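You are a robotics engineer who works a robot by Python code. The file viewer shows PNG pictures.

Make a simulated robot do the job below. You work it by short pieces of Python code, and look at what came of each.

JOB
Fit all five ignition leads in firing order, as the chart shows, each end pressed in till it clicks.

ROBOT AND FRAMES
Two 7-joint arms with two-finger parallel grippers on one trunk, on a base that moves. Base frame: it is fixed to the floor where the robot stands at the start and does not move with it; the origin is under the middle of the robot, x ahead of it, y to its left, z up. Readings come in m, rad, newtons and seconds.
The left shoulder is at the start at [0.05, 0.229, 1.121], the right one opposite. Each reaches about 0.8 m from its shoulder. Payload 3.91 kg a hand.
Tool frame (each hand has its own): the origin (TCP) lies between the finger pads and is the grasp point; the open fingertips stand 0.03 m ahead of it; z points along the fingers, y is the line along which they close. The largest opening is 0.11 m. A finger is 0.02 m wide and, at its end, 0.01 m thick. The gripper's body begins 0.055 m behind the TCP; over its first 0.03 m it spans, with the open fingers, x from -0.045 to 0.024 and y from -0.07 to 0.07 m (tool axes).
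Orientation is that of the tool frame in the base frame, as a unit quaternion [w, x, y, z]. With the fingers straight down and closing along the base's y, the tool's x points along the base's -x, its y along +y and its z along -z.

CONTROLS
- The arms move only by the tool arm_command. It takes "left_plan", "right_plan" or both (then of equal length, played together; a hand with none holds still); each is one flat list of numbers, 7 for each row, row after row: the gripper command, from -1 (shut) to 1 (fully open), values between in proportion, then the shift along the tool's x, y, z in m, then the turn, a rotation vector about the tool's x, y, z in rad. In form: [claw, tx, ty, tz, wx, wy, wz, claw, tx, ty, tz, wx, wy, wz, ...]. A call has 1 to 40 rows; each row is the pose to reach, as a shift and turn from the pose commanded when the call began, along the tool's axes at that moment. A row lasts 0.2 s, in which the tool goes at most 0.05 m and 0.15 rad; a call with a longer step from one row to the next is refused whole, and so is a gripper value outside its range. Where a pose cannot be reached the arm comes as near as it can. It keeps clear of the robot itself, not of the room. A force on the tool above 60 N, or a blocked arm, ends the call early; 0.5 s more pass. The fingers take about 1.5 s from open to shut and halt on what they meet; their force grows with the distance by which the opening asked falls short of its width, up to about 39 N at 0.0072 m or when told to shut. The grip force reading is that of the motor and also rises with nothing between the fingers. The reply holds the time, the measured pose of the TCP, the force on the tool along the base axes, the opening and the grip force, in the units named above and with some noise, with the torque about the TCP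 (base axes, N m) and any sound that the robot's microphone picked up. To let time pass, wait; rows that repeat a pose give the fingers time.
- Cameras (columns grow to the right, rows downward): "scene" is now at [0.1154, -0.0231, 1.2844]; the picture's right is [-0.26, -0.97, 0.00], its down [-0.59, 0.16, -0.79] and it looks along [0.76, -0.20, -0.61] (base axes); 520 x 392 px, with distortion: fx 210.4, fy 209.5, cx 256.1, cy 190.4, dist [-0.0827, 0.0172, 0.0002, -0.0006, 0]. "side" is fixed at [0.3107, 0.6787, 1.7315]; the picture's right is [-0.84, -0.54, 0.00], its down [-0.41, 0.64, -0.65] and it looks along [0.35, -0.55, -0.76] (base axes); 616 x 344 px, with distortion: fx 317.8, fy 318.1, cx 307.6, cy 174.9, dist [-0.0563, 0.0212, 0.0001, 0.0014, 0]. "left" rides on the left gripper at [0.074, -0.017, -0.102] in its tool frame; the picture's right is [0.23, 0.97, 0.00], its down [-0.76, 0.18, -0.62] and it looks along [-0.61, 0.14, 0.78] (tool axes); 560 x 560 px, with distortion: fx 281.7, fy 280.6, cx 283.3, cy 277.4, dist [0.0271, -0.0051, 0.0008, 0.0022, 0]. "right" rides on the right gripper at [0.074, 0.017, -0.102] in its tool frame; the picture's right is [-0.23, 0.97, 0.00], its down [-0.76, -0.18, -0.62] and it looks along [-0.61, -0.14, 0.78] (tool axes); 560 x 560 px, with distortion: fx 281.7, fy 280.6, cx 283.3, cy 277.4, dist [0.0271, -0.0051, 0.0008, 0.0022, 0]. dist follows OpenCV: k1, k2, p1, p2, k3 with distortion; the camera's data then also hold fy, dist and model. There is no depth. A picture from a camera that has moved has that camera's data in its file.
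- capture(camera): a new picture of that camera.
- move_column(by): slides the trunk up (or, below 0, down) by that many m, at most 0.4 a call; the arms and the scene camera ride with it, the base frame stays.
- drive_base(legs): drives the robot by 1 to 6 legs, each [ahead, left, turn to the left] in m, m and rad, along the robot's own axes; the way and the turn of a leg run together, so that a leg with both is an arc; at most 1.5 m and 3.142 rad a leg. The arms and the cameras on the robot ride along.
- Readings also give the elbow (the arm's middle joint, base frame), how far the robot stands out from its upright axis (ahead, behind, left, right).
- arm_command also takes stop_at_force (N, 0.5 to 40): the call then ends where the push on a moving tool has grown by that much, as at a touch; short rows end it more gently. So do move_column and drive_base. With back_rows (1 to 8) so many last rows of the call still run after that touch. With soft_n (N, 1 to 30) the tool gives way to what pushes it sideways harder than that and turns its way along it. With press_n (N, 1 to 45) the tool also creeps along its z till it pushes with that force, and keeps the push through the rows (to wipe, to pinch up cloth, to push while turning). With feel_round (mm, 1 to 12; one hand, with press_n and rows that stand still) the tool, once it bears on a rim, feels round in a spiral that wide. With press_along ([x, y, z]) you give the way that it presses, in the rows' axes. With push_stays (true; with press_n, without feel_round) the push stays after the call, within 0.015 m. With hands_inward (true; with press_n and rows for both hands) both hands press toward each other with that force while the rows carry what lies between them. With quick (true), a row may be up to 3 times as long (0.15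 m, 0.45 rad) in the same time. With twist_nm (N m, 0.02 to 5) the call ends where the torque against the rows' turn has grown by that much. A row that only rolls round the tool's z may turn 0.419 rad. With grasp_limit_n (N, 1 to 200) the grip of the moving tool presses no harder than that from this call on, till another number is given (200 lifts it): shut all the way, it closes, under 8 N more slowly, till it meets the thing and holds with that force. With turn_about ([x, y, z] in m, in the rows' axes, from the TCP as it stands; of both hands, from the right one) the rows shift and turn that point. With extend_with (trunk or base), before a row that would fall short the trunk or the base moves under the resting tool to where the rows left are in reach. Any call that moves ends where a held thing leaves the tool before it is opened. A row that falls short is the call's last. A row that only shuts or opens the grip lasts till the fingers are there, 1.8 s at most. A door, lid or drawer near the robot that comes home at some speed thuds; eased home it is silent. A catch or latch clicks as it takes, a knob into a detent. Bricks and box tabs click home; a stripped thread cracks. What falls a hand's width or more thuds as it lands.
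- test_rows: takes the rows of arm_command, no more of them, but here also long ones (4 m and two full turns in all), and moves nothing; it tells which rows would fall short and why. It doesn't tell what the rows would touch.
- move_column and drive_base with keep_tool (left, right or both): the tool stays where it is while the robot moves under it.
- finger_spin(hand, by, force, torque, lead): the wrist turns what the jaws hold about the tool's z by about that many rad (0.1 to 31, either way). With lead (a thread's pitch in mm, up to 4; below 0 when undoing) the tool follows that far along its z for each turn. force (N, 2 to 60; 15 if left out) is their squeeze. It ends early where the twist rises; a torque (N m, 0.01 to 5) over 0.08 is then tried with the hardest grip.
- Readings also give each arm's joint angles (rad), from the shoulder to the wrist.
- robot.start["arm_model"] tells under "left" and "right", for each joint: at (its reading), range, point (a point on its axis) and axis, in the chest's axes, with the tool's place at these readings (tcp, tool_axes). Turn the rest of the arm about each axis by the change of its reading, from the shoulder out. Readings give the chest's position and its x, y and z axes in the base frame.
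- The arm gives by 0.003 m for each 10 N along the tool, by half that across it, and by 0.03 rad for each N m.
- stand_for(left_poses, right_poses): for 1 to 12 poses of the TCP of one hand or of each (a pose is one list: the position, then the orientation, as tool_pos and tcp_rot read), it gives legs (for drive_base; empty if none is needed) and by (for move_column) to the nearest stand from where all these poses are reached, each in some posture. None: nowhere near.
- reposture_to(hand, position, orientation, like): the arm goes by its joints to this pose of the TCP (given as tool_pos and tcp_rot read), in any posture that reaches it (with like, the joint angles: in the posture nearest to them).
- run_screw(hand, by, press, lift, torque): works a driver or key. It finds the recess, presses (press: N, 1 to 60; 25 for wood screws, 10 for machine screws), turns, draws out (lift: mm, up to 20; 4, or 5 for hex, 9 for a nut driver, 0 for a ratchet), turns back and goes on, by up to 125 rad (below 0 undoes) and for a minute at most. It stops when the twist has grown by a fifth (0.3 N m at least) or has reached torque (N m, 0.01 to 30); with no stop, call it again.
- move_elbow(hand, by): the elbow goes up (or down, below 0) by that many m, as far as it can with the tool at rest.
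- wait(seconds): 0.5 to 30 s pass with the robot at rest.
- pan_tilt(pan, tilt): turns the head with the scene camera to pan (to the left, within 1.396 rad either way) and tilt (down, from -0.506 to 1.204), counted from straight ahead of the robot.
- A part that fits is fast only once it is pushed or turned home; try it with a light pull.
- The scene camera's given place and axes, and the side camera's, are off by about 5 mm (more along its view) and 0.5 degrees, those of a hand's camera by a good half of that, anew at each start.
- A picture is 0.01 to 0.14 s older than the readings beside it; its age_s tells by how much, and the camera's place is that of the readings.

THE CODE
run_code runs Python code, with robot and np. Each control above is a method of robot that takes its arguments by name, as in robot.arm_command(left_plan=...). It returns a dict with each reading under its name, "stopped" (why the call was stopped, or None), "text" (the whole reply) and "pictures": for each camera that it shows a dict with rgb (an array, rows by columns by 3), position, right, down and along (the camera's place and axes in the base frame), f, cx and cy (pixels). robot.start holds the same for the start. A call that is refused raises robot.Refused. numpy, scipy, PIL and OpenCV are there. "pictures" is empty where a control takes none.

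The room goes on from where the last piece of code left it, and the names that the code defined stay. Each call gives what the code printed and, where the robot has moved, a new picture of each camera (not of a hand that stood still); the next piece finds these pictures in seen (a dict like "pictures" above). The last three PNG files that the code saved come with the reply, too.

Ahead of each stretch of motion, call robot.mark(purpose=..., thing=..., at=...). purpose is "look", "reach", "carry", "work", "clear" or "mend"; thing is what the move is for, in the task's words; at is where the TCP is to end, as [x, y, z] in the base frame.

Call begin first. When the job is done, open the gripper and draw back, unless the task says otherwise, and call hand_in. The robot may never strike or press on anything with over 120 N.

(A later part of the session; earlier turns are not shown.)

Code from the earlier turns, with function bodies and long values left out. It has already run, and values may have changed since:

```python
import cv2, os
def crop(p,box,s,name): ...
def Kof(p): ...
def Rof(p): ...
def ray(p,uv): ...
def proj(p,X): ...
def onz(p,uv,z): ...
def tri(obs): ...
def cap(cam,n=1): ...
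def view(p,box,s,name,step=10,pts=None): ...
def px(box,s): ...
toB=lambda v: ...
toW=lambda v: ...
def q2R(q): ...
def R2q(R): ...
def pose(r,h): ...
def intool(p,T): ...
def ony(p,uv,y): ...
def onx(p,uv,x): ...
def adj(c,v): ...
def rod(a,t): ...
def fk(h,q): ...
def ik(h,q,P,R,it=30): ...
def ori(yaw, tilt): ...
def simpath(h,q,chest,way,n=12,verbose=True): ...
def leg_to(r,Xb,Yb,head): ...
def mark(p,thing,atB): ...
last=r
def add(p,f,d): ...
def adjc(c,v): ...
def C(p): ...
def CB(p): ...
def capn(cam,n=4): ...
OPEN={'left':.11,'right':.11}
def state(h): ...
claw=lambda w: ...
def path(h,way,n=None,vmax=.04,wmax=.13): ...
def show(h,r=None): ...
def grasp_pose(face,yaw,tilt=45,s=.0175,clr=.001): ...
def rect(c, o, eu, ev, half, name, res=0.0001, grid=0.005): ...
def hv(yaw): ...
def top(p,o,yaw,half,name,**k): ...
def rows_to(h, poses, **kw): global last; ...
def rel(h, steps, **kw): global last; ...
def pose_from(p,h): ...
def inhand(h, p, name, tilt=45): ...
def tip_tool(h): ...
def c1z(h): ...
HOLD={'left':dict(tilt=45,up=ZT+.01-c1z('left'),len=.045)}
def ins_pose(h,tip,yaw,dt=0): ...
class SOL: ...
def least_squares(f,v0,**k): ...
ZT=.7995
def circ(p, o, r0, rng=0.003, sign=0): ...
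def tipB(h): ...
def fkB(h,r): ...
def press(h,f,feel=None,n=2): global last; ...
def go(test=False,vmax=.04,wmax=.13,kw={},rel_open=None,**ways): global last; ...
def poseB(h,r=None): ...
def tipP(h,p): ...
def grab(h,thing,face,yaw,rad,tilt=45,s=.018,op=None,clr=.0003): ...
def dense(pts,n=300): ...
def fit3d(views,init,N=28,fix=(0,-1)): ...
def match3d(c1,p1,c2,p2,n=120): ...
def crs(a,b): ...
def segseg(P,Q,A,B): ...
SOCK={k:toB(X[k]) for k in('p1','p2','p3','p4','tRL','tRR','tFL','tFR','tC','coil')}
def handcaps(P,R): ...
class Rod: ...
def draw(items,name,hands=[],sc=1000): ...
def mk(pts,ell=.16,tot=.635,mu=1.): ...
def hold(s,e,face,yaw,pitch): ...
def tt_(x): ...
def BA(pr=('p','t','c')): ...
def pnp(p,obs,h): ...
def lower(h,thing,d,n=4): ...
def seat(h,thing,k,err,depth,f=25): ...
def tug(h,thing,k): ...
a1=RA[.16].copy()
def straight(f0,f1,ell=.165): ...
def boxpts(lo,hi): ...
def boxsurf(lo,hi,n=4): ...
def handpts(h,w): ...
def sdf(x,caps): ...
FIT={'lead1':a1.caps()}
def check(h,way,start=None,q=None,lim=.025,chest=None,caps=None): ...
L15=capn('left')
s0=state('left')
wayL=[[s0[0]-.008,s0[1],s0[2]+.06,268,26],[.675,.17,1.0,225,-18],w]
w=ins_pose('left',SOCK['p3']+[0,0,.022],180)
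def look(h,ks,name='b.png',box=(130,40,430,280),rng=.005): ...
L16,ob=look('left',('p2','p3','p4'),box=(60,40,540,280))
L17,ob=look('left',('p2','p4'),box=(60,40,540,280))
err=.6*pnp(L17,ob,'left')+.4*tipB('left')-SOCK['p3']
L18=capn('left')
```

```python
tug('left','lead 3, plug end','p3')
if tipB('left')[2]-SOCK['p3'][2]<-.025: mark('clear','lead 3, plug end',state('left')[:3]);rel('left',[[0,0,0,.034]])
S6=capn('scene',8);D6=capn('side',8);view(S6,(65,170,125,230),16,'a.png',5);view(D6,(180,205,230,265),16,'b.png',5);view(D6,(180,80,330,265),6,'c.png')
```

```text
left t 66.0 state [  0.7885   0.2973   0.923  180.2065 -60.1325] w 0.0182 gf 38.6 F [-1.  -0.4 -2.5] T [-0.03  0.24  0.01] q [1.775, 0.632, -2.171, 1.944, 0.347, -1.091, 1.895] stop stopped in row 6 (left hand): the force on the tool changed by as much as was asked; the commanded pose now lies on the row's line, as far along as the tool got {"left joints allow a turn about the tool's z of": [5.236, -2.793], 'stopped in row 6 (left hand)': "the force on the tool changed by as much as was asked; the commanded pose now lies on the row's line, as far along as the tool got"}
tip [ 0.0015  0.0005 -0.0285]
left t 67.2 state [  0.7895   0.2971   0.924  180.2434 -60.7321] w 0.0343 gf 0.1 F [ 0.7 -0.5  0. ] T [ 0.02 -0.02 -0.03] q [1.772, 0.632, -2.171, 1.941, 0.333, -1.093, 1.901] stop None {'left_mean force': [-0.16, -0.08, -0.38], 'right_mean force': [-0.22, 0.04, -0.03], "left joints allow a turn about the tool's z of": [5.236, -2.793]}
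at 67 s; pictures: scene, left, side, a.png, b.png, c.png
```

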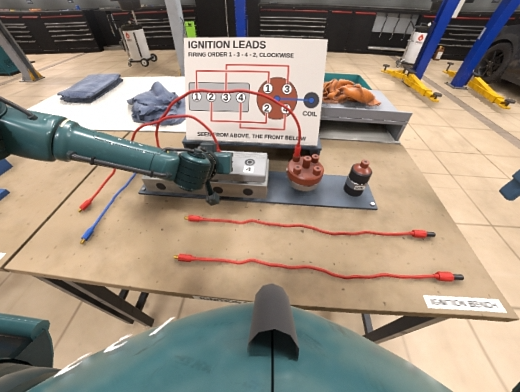

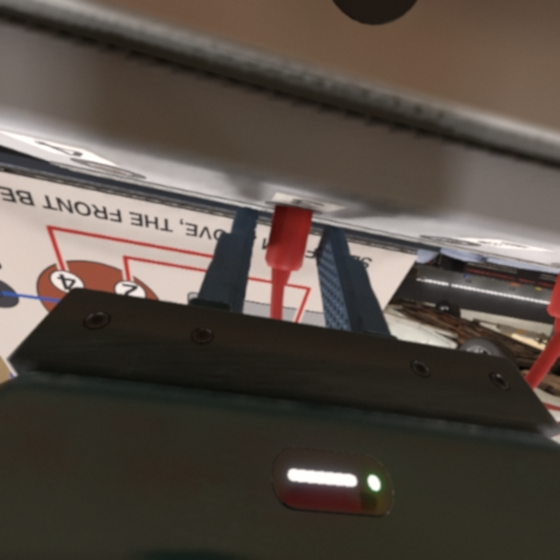

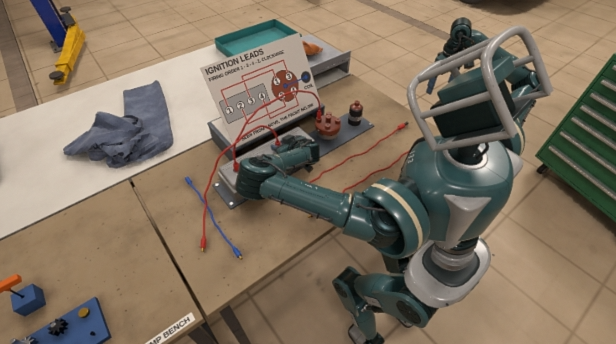

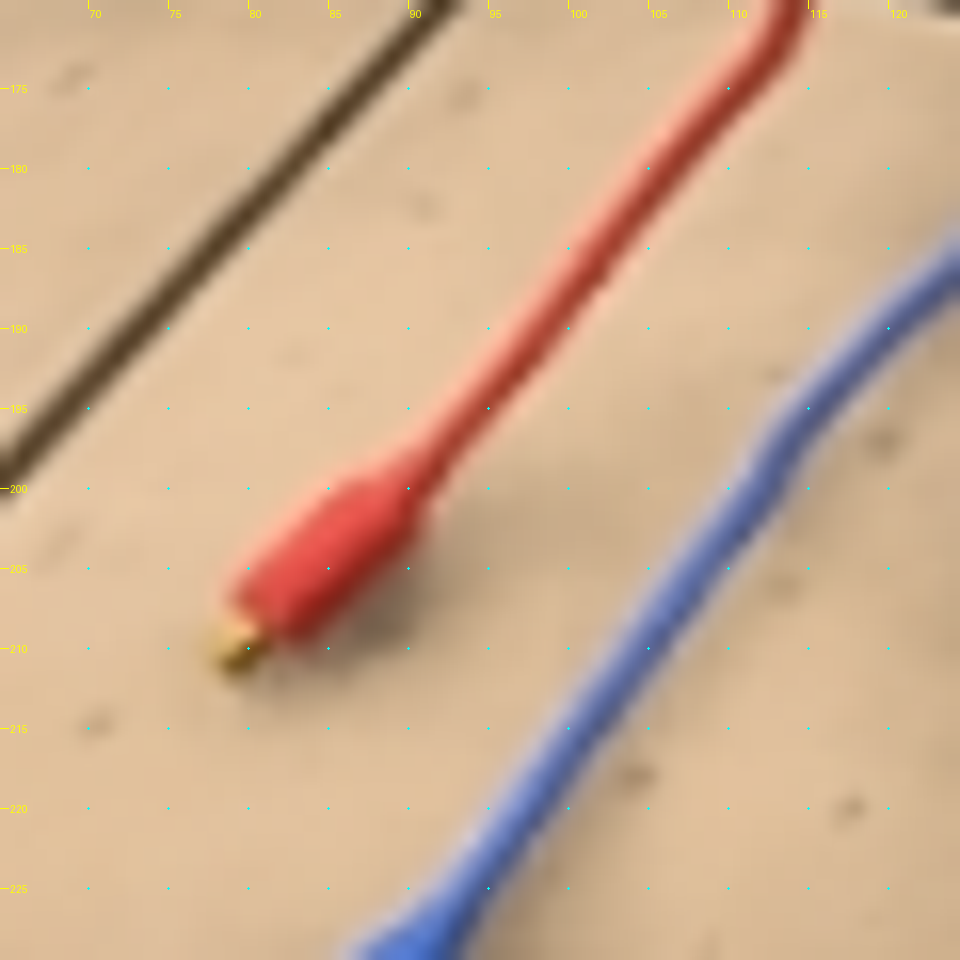

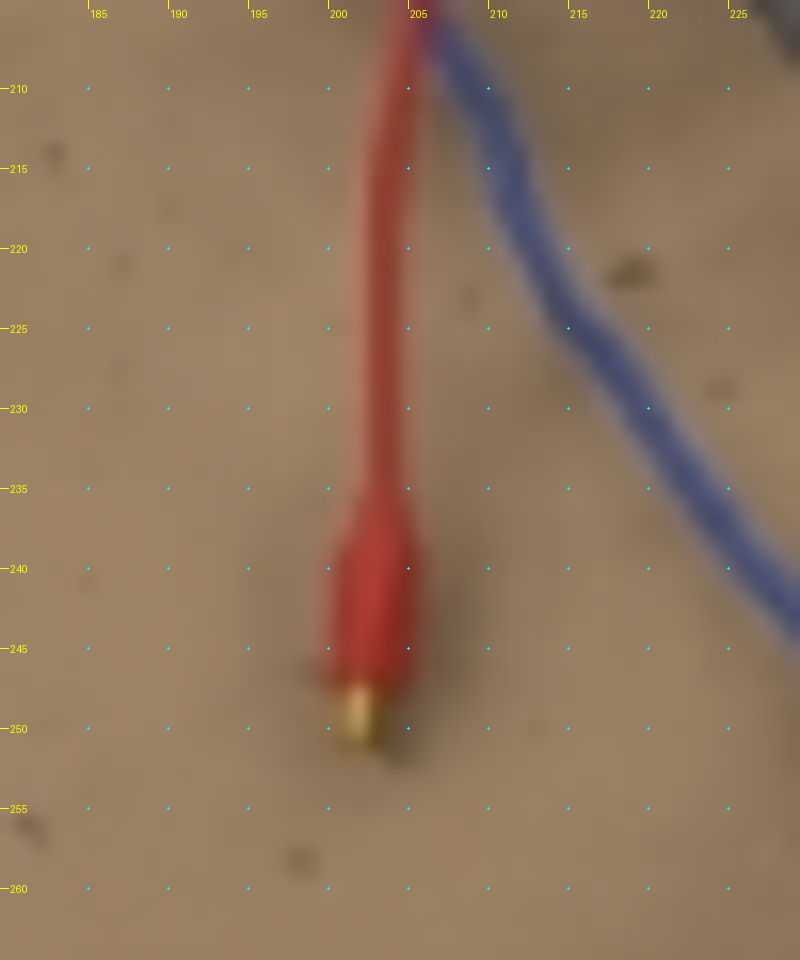

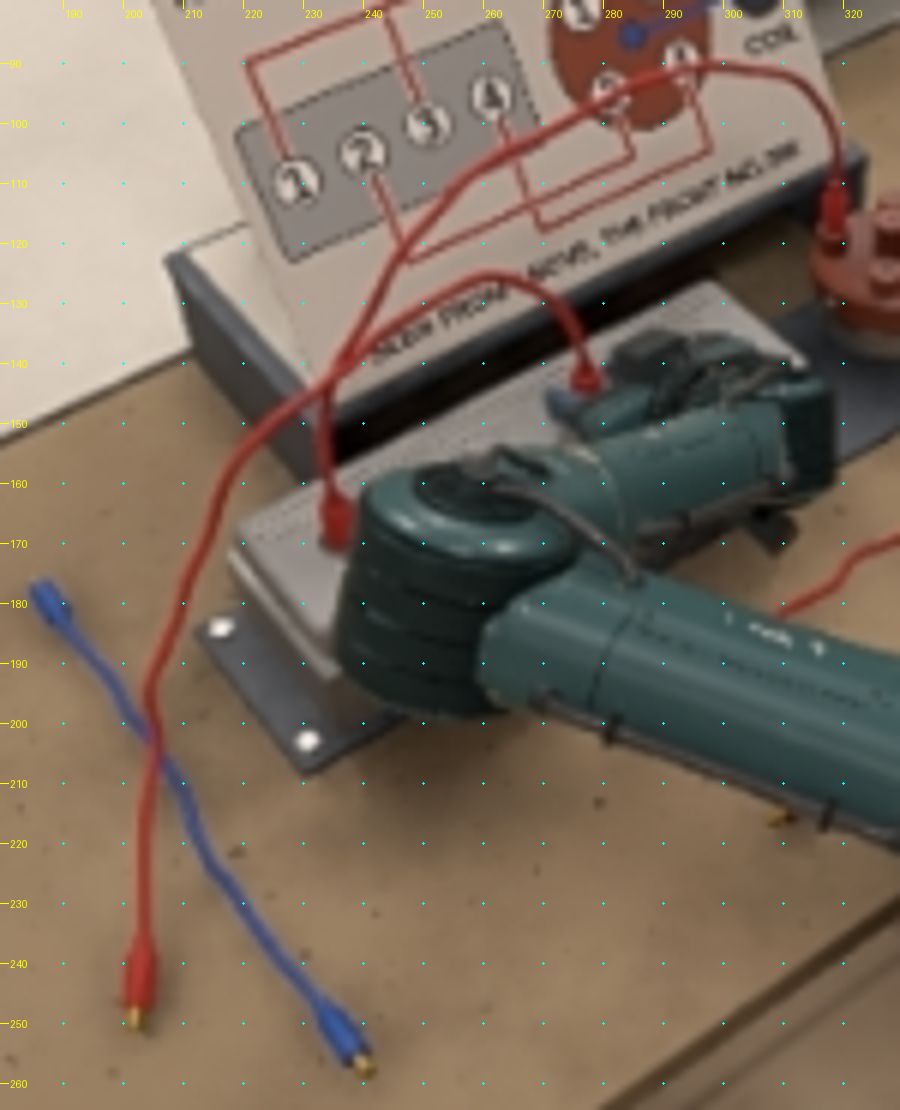

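```python
f1=px((65,170),16);f2=px((180,205),16)
tp=tri([(CB(S6),f1(226,662)),(CB(D6),f2(360,748))]);bk=tri([(CB(S6),f1(388,506)),(CB(D6),f2(378,547))]);nk=tri([(CB(S6),f1(436,455)),(CB(D6),f2(383,492))])
for a in(tp,bk,nk):print(a)
def yp(d): return np.degrees(np.arctan2(d[1],d[0]))%360,np.degrees(np.arctan2(-d[2],np.hypot(*d[:2]))),np.linalg.norm(d)
print(yp(tp[0]-bk[0]),yp(tp[0]-nk[0]))
view(S6,(100,80,240,180),8,'a.png')
```

```text
(array([0.6536, 0.7111, 0.8027]), [array([-0.1,  0.2]), array([-0.1, -0.2])])
(array([0.6837, 0.6883, 0.8161]), [array([-0. ,  0.1]), array([-0.1, -0.1])])
(array([0.6929, 0.6818, 0.8201]), [array([-0.1,  0.3]), array([-0.2, -0.3])])
(np.float64(142.8348428314384), np.float64(19.51858916152532), np.float64(0.0401013954949284)) (np.float64(143.33610887153108), np.float64(19.5133677874188), np.float64(0.051991586380092165))
at 67 s; pictures: a.png
```

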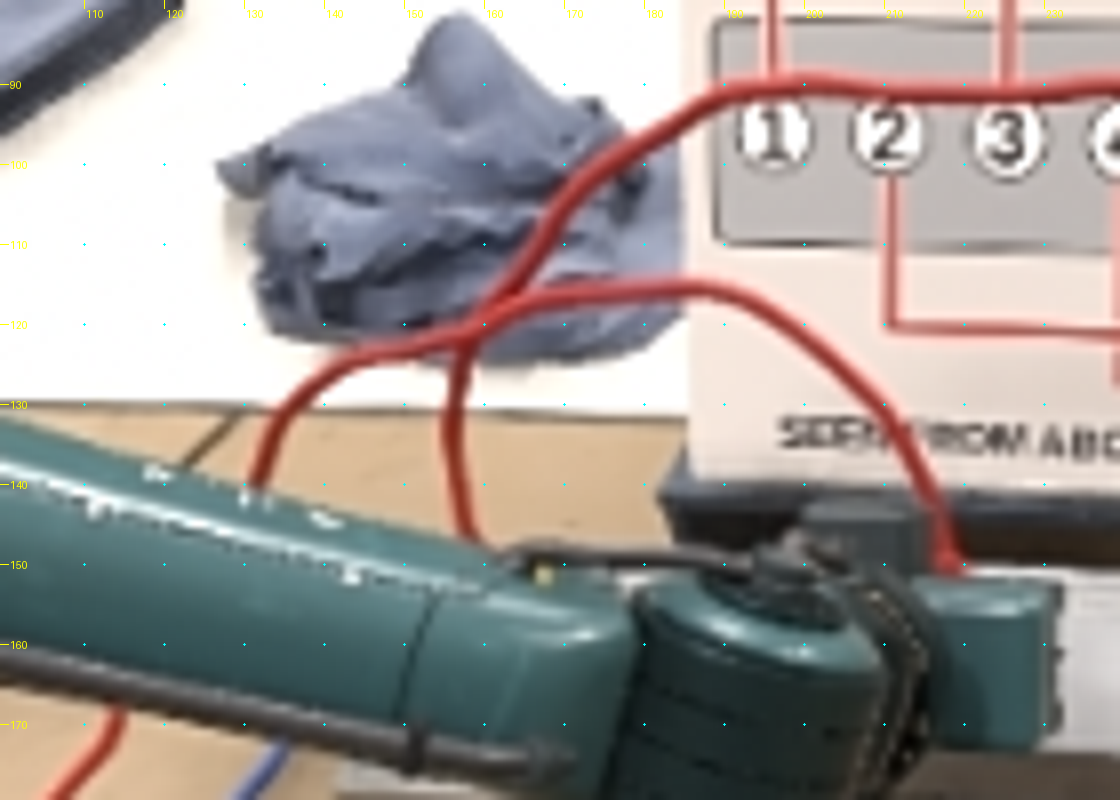

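```python
def grasp_pose2(tip,yaw,pitch,ln,up=.009,tilt=45):
    R=ori(yaw,tilt-pitch);t=np.radians(tilt);a=np.array([np.cos(t),0,np.sin(t)]);u=np.array([np.sin(t),0,-np.cos(t)])
    return np.r_[np.array(tip)-R@(np.array([-.01,0,.03])+u*up+a*ln),yaw,tilt-pitch]
g=grasp_pose2(tp[0],143,19.5,.031);print(g)
d3=mk([SOCK['p3'],SOCK['p3']+[0,0,.05],[.81,.34,1.02],[.805,.40,1.03],[.795,.47,1.01],[.78,.56,.96],[.74,.64,.87],nk[0],tp[0]+(nk[0]-tp[0])*.23],ell=.175);d3.hold(0,SOCK['p3'],180,90)
for k in range(4): d3.relax(a1.caps(),8)
print(d3.end(1));view(D6,(180,80,330,265),6,'c.png',pts=proj(CB(D6),d3.x))
its=[(a1.x,'black',3)];R3={}
for yw,col in((180,'blue'),(215,'red')):
  for gj in(.5,1.):
    d=d3.copy();d.GJ=gj;d.move(1,[d.end(1),[.655,.69,.87,145,28],[.61,.48,.98,160,75],[.62,.24,1.0,175,90],[.75,.05,.99,yw,90],[*(SOCK['tRR']+[0,0,.04]),yw,90],[*SOCK['tRR'],yw,90]],a1.caps());print(d.Th);R3[yw,gj]=d
    its+=[(d.x,col,int(4*gj))]
its+=[(x,'orange',1) for x in d.tr];draw(its,'b.png')
FIT['lead3']=d3.caps()
wayL=[[.73,.30,.962,180,-56,.034],[.63,.52,.97,162,-20,.036],[*(g[:3]+[0,0,.045]),g[3],g[4],.036]]
check('left',wayL+[g]);go(test=True,left=wayL)
```

```text
[  0.6824   0.6894   0.8359 143.      25.5   ]
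[  0.6617   0.7072   0.8058 140.4218  29.2933]
5.342634329405306
5.259202880514174
4.737546314418972
4.676947800380422
left ik err 0.000 margin 0.17 [ 1.52  0.95 -1.95  0.94  1.53 -1.58 -0.64] {('finger', 'cover'): (0.0056, 0.0), ('finger', 'lead3'): (0.0074, 0.0), ('body', 'lead3'): (0.005, 4.0), ('finger', 'table'): (0.0051, 4.0)}
17 rows every row is in reach
at 67 s; pictures: scene, side, c.png, b.png
```

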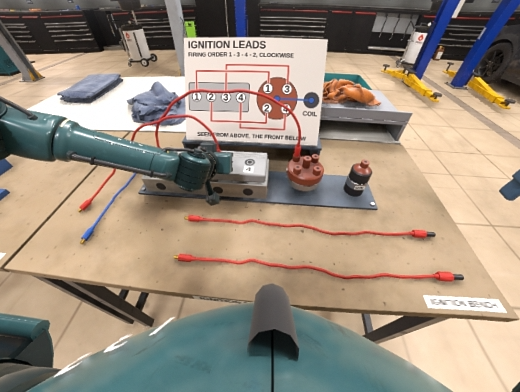

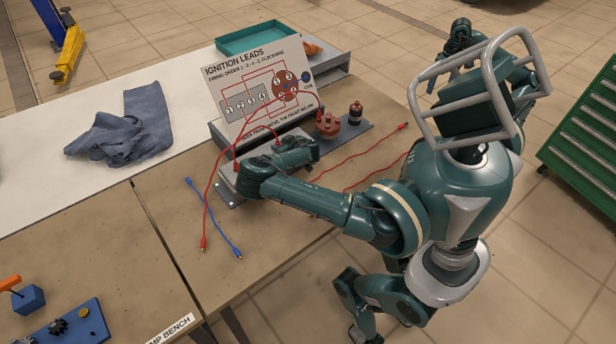

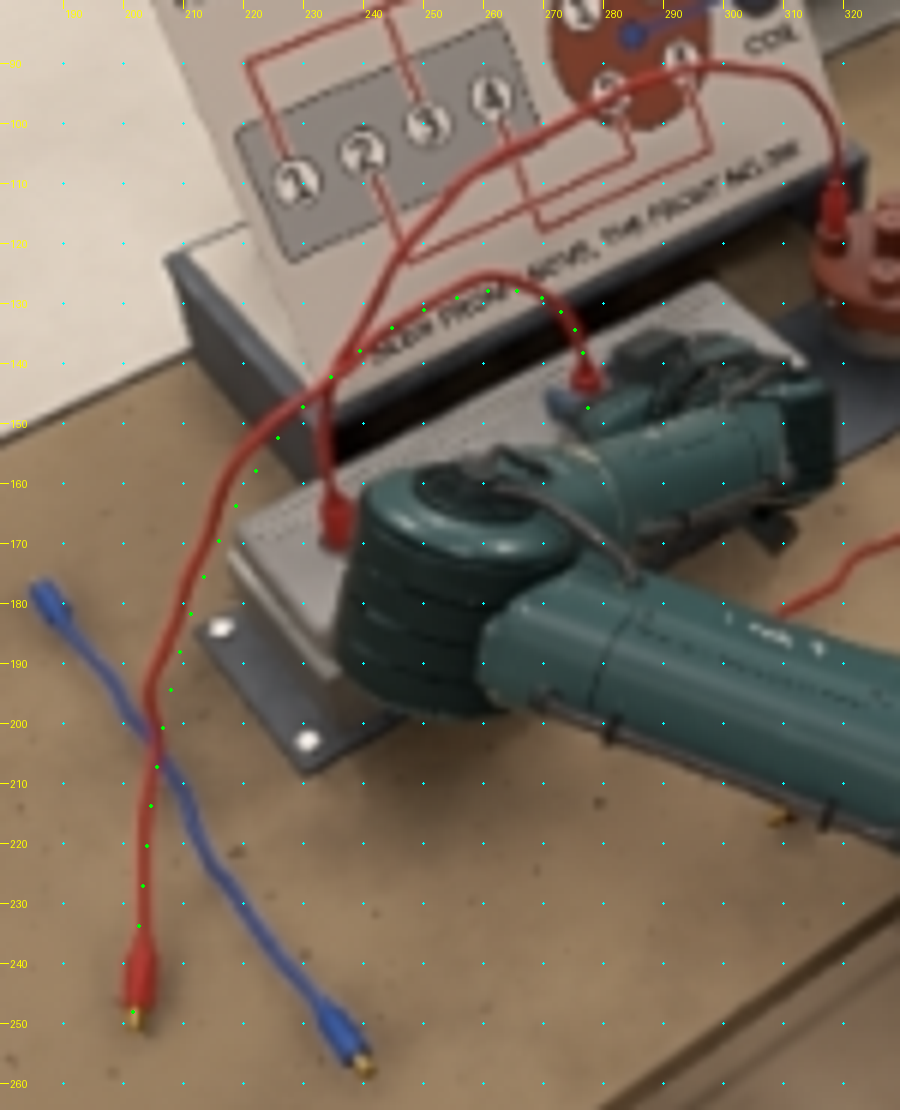

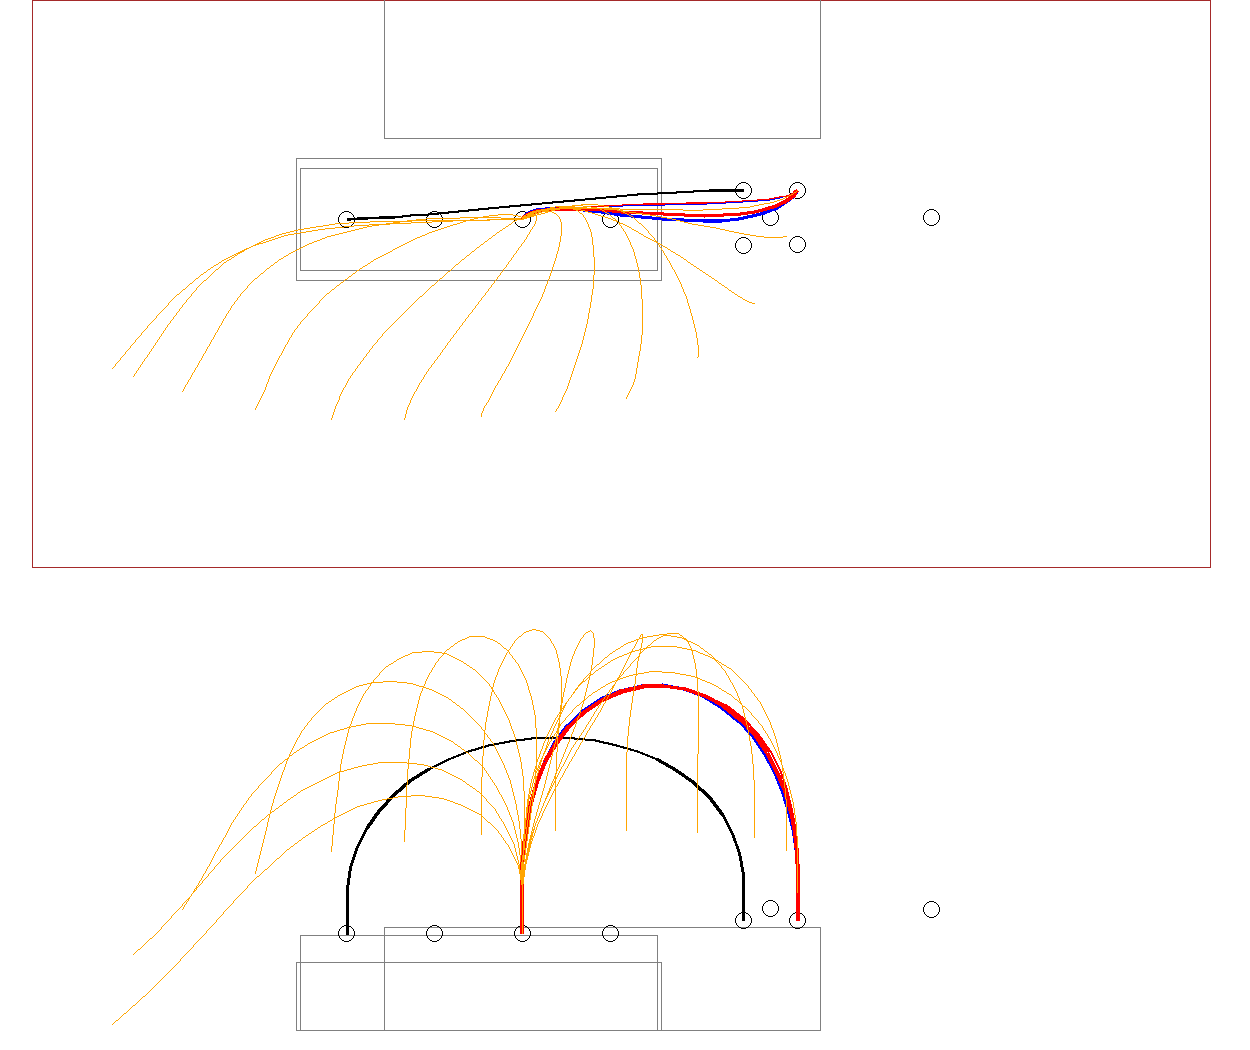

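```python
mark('reach','lead 3, cap end',wayL[-1][:3]);go(left=wayL)
def axisv(yaw,pitch): return hv(yaw)*np.cos(np.radians(pitch))-np.array([0,0,np.sin(np.radians(pitch))])
L19=capn('left');rect(CB(L19),tp[0]-axisv(143,19.5)*.012,hv(53),axisv(143,19.5),(.035,.05),'a.png')
```

```text
left t 71.6 state [  0.6819   0.69     0.8808 143.1493  25.6629] w 0.0343 gf 0.1 F [ 0.4  0.1 -0.5] T [0.01 0.   0.02] q [1.738, 0.946, -2.171, 1.004, 1.642, -1.597, -0.632] stop None {"left joints allow a turn about the tool's z of": [2.269, -3.665]}
at 72 s; pictures: scene, left, side, a.png
```

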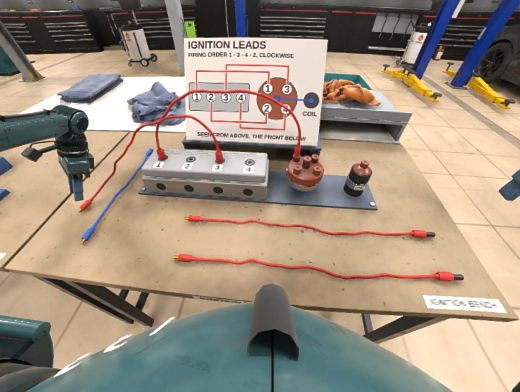

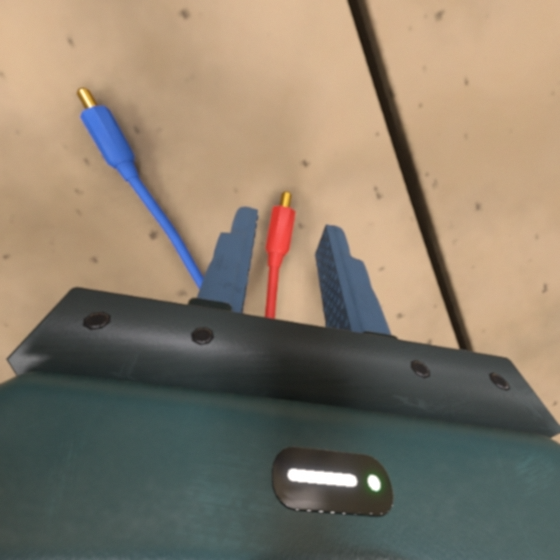

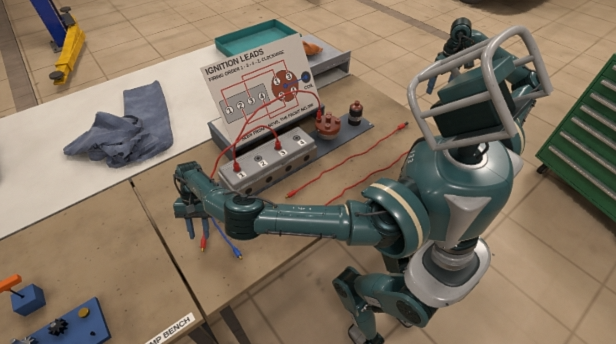

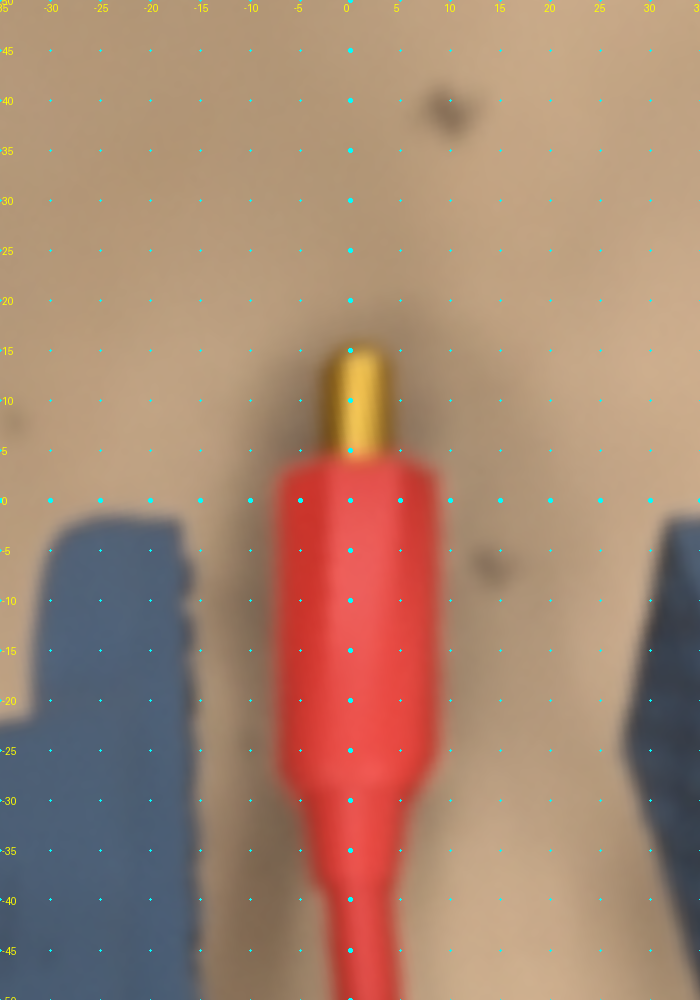

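```python
o=tp[0]-axisv(143,19.5)*.012;uvp=lambda u,v:proj(CB(L19),o+hv(53)*u*1e-3+axisv(143,19.5)*v*1e-3)
tp2=tri([(CB(S6),f1(224,664)),(CB(D6),f2(360,750))]+[(CB(L19),uvp(.6,14.3))]*3);bk2=tri([(CB(S6),f1(388,506)),(CB(D6),f2(378,547))]+[(CB(L19),uvp(.8,-27.7))]*3)
print(tp2,bk2,yp(tp2[0]-bk2[0]))
def grab2(h,thing,tip,yaw,pitch,ln,up=.009,op=None,tilt=45):
    g=grasp_pose2(tip,yaw,pitch,ln,up,tilt);op=op or OPEN[h];mark('reach',thing,g[:3])
    go(**{h:[[*g,op]]},vmax=.015)
    P_,R_=poseB(h);t=np.radians(tilt);v=(np.array(tip)-P_)@R_-[-.01,0,.03]
    rel(h,[[0,0,0,0]]);HOLD[h]=dict(tilt=tilt,up=v@[np.sin(t),0,-np.cos(t)],len=v@[np.cos(t),0,np.sin(t)],y=.0004 if h=='left' else 0);print(HOLD[h])
tip=tp2[0].copy();tip[2]=ZT+.0036
grab2('left','lead 3, cap end',tip,143.2,19.5,.031)
L20=capn('left');inhand('left',L20,'a.png')
S7=capn('scene',6);view(S7,(65,170,125,230),14,'b.png',5,pts=proj(CB(S7),[tipB('left')-axisv(143,19.5)*k for k in(0,.012,.042,.052)]))
```

```text
(array([0.6526, 0.7122, 0.8029]), [array([-0.5,  0.3]), array([-0.3,  0.1]), array([-0.5,  0.8]), array([-0.5,  0.8]), array([-0.5,  0.8])]) (array([0.684 , 0.689 , 0.8156]), [array([-0.1,  0.1]), array([-0.3,  0.1]), array([-0.3,  0.2]), array([-0.3,  0.2]), array([-0.3,  0.2])]) (np.float64(143.54465596626707), np.float64(17.965549431492608), np.float64(0.04112707500762625))
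left t 73.1 state [  0.6818   0.6905   0.8374 143.1281  25.6765] w 0.0343 gf 0.2 F [ 0.8 -0.5  0.4] T [-0.03 -0.   -0.04] q [1.621, 0.918, -2.15, 0.946, 1.649, -1.515, -0.634] stop None {"left joints allow a turn about the tool's z of": [2.269, -3.665]}
left t 73.8 state [  0.6815   0.6899   0.8376 143.1774  25.5076] w 0.0144 gf 38.9 F [-0.2 -0.1  0.4] T [-0.    0.01  0.02] q [1.621, 0.918, -2.149, 0.942, 1.653, -1.515, -0.637] stop None {'left_mean force': [-0.04, 0.14, 0.35], 'right_mean force': [-0.19, 0.01, 0.09], "left joints allow a turn about the tool's z of": [2.269, -3.665]}
{'tilt': 45, 'up': np.float64(0.008009138220549585), 'len': np.float64(0.031609700366935604), 'y': 0.0004}
at 74 s; pictures: scene, left, side, a.png, b.png
```

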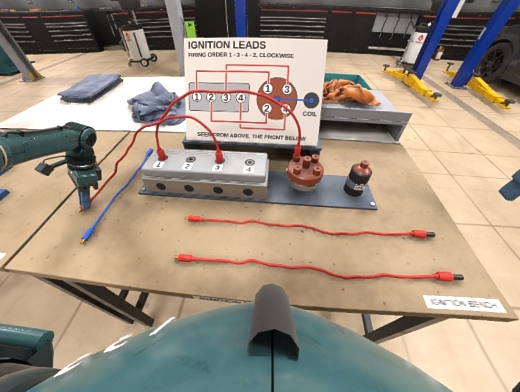

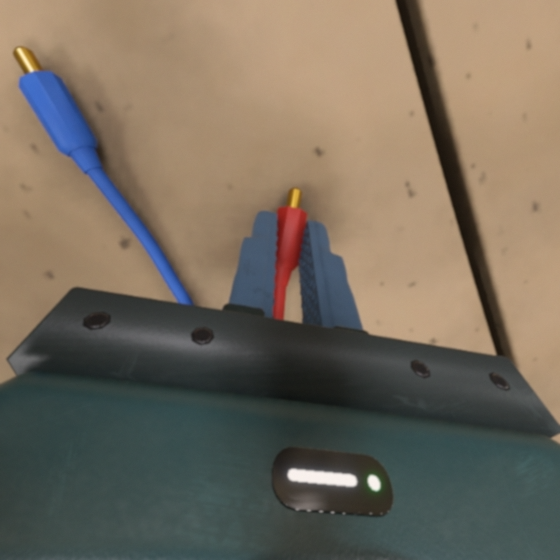

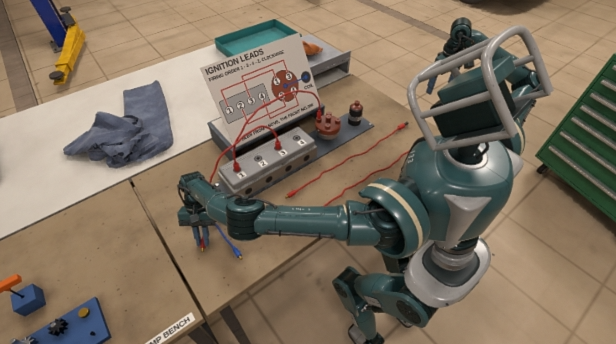

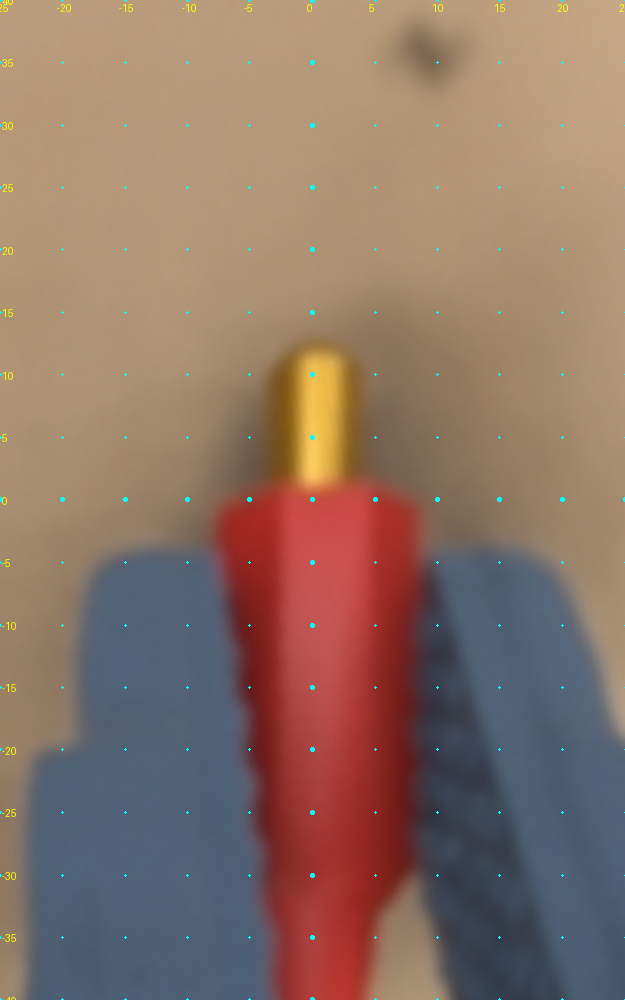

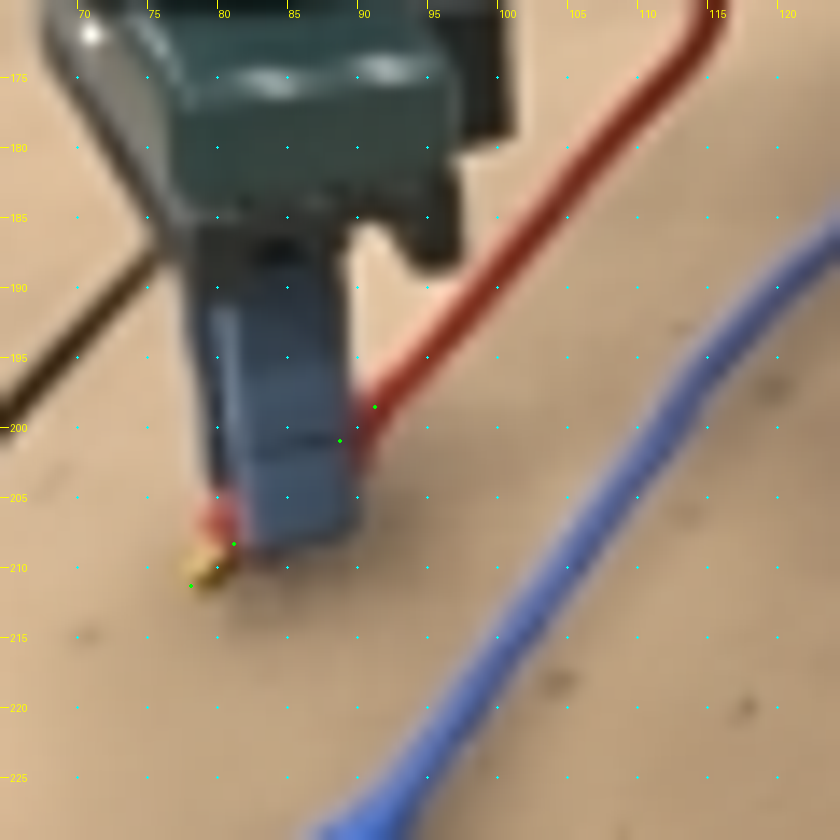

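```python
HOLD['left']['len']=.031
def tcp_for(h,face,yaw,pitch,pin=.012):
    t=HOLD[h]['tilt']-pitch;return np.r_[np.array(face)+axisv(yaw,pitch)*pin-ori(yaw,t)@tip_tool(h),yaw,t]
w=ins_pose('left',SOCK['tRR']+[0,0,.028],186)
wayL=[tcp_for('left',[.655,.69,.87],145,28),tcp_for('left',[.63,.48,.97],160,70),tcp_for('left',[.64,.24,.99],175,85),tcp_for('left',[.75,.04,.985],184,90),w]
FIT.pop('lead3');check('left',wayL+[ins_pose('left',SOCK['tRR']-[0,0,.012],186)]);go(test=True,left=wayL)
```

```text
left ik err 0.000 margin 0.08 [ 1.62 -0.25 -1.82  0.99  0.95 -1.26  1.53] {('finger', 'table'): (0.0067, 0.0), ('finger', 'tC'): (0.0052, 6.0), ('finger', 'tRR'): (0.0049, 6.0), ('finger', 'lead1'): (0.0247, 6.0)}
24 rows every row is in reach
at 74 s; pictures: scene, side
```

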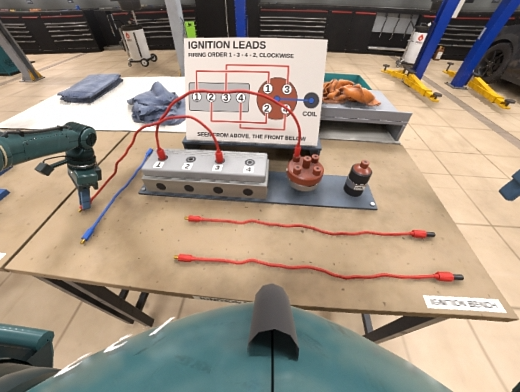

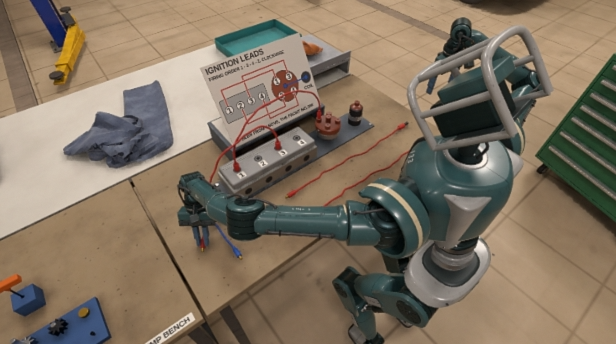

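```python
mark('carry','lead 3, cap end',w[:3]);go(left=wayL)
L21,ob=look('left',('tRR','tFL','tFR','tC'),box=(200,30,480,280));print(pnp(L21,ob,'left')-SOCK['tRR'],tipB('left')-SOCK['tRR'])
```

```text
left t 79.0 state [  0.8178   0.019    0.9825 185.7313 -45.0842] w 0.0143 gf 38.6 F [ 0.2 -0.8 -0.4] T [0.   0.02 0.02] q [1.754, -0.251, -1.878, 1.018, 1.107, -1.244, 1.527] stop None {"left joints allow a turn about the tool's z of": [4.538, -1.571]}
tRR [0.0016 0.0012 0.    ] [303.8434 144.4348] r 3.9 sc 27
tFL [0.0009 0.0021 0.    ] [470.9179 112.1808] r 4.0 sc 51
tFR [0.0006 0.0011 0.    ] [352.0636  65.374 ] r 4.1 sc 49
tC [0.0015 0.0018 0.    ] [371.311  154.1139] r 3.9 sc 36
pnp [-0.1 -0.3  0.2 -0.4 -0.2  0.7  0.  -0.3 -0.4 -1.1  0.5  0.4  0.2 -0.5]
[-0.0016 -0.0006  0.0277] [-0.0017 -0.0005  0.0282]
at 79 s; pictures: scene, left, side, b.png, a.png
```

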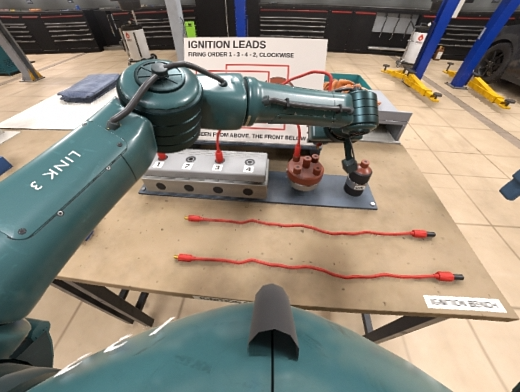

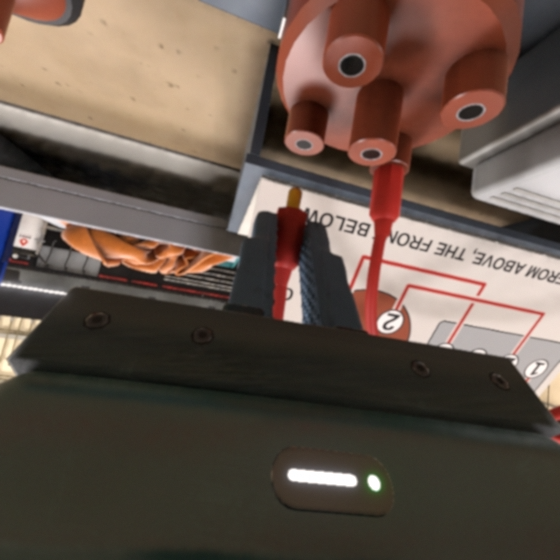

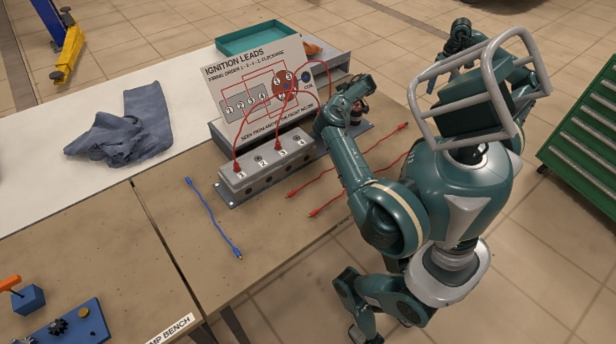

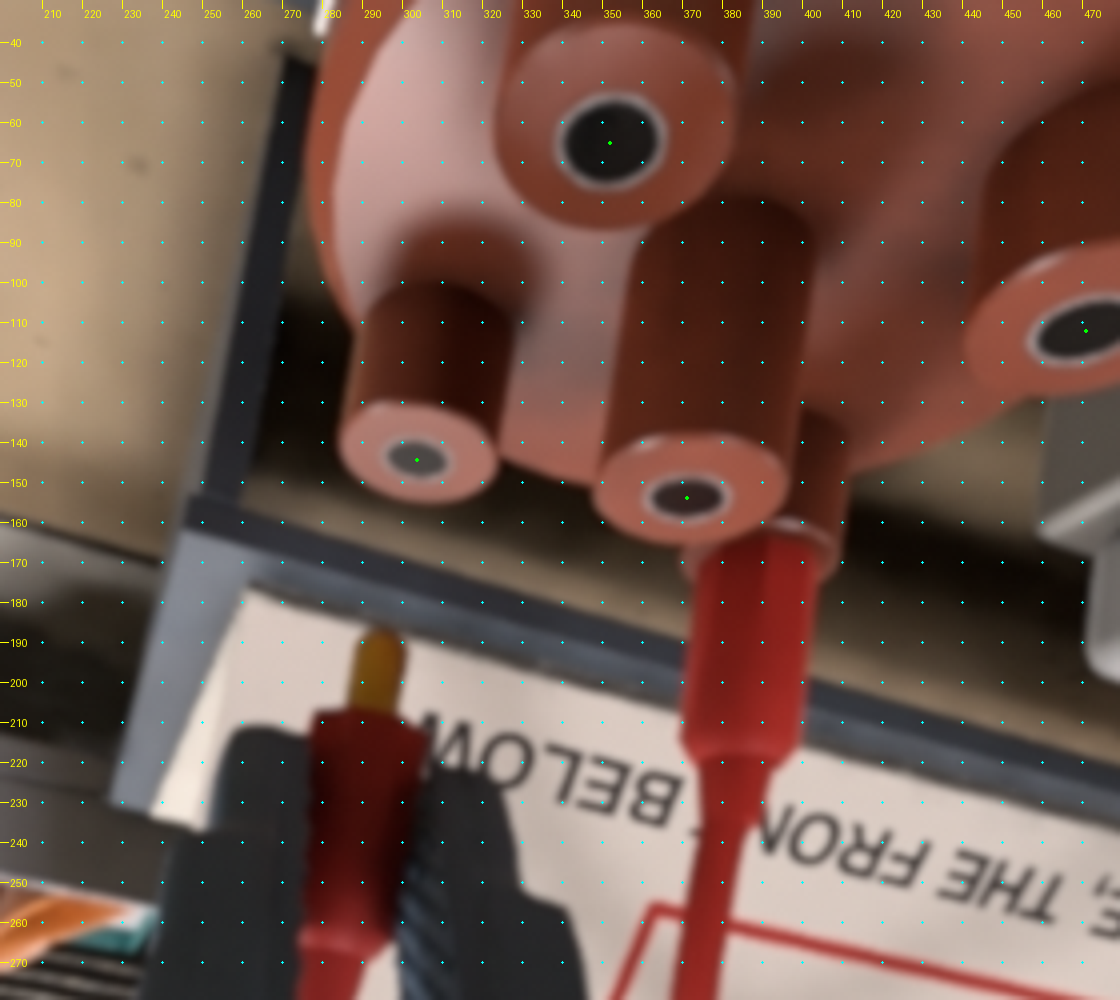

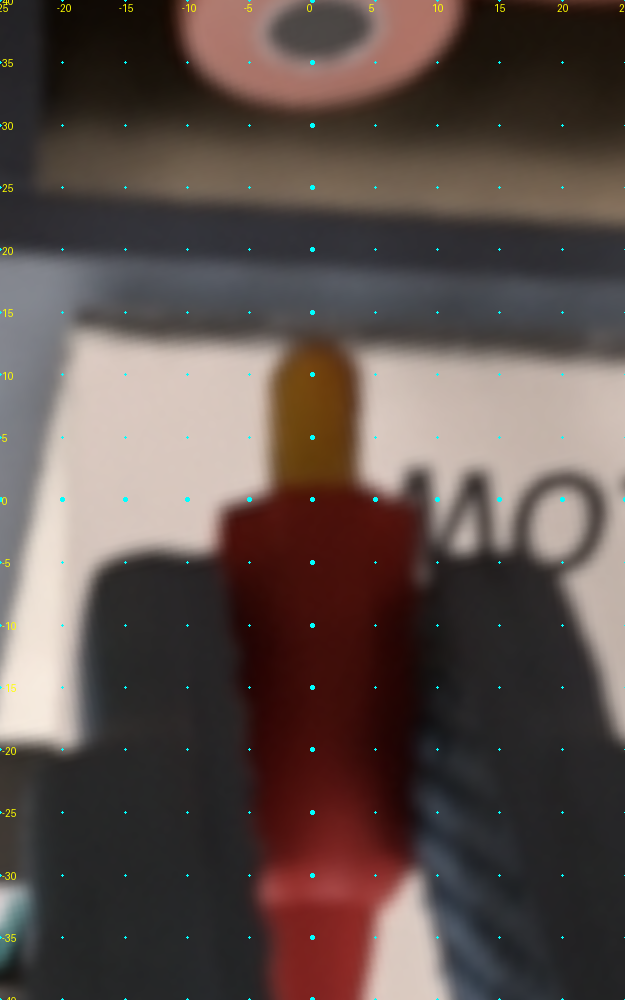

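```python
lower('left','lead 3, cap end',np.array([.0011,.0005,-.0245]))
L22,ob=look('left',('tFL','tFR','tC'),box=(200,60,500,280));err=.7*pnp(L22,ob,'left')+.3*tipB('left')-SOCK['tRR'];print(err)
if np.hypot(*err[:2])<.003:
    seat('left','lead 3, cap end into tower 3','tRR',err,.012)
    if last.get('heard')=='snap': tug('left','lead 3, cap end','tRR')
L23=capn('left');inhand('left',L23,'a.png')
```

```text
left t 80.2 state [  0.8201   0.0199   0.9575 185.7319 -45.1377] w 0.0143 gf 39.0 F [-1.4  0.4  0. ] T [ 0.02 -0.03  0.03] q [1.707, -0.258, -1.902, 1.004, 1.07, -1.218, 1.548] stop None {"left joints allow a turn about the tool's z of": [4.538, -1.92]}
tFL [0.0017 0.0022 0.    ] [468.1987 165.3324] r 4.1 sc 26
tFR [0.0014 0.0009 0.    ] [343.1351 122.8063] r 4.1 sc 38
tC [0.0027 0.0019 0.    ] [365.4964 200.8522] r 4.0 sc 16
pnp [ 0.3 -0.6  0.1  0.8 -0.5 -0.5 -0.1 -1.1  0.3  0.4  0.2 -0.6]
[0.0008 0.0004 0.0029]
left t 80.6 state [  0.8189   0.0192   0.9573 185.6458 -45.0736] w 0.0143 gf 38.7 F [0.  0.  0.1] T [ 0.01 -0.01  0.03] q [1.705, -0.258, -1.902, 1.009, 1.068, -1.22, 1.553] stop None {"left joints allow a turn about the tool's z of": [4.538, -1.92]}
left t 84.1 state [  0.8166   0.0196   0.9415 185.9121 -47.7648] w 0.0143 gf 39.0 F [-3.3  0.6  3.7] T [0.03 0.05 0.03] q [1.676, -0.26, -1.929, 1.035, 0.988, -1.216, 1.625] stop stopped in row 2 (left hand): it sank and bears again, or is held from two sides; the commanded pose is now the measured one {'left_mean force': [-1.19, 0.49, 8.91], 'right_mean force': [-0.11, -0.13, 0.17], "left joints allow a turn about the tool's z of": [4.712, -1.92], 'the left tool went since the first touch': [-0.0016, 0.0003, -0.0092], 'heard': 'snap', 'stopped in row 2 (left hand)': 'it sank and bears again, or is held from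 two sides; the commanded pose is now the measured one'}
tip [-0.0007  0.0002 -0.012 ]
left t 85.9 state [  0.8171   0.0192   0.9421 185.9455 -47.3319] w 0.0143 gf 39.2 F [-1.5  0.  -4. ] T [-0.03  0.09  0.05] q [1.674, -0.258, -1.922, 1.031, 0.991, -1.22, 1.616] stop stopped in row 6 (left hand): the force on the tool changed by as much as was asked; the commanded pose now lies on the row's line, as far along as the tool got {"left joints allow a turn about the tool's z of": [4.712, -1.92], 'stopped in row 6 (left hand)': "the force on the tool changed by as much as was asked; the commanded pose now lies on the row's line, as far along as the tool got"}
tip [-0.0005 -0.0001 -0.0115]
at 86 s; pictures: scene, left, side, b.png, a.png
```

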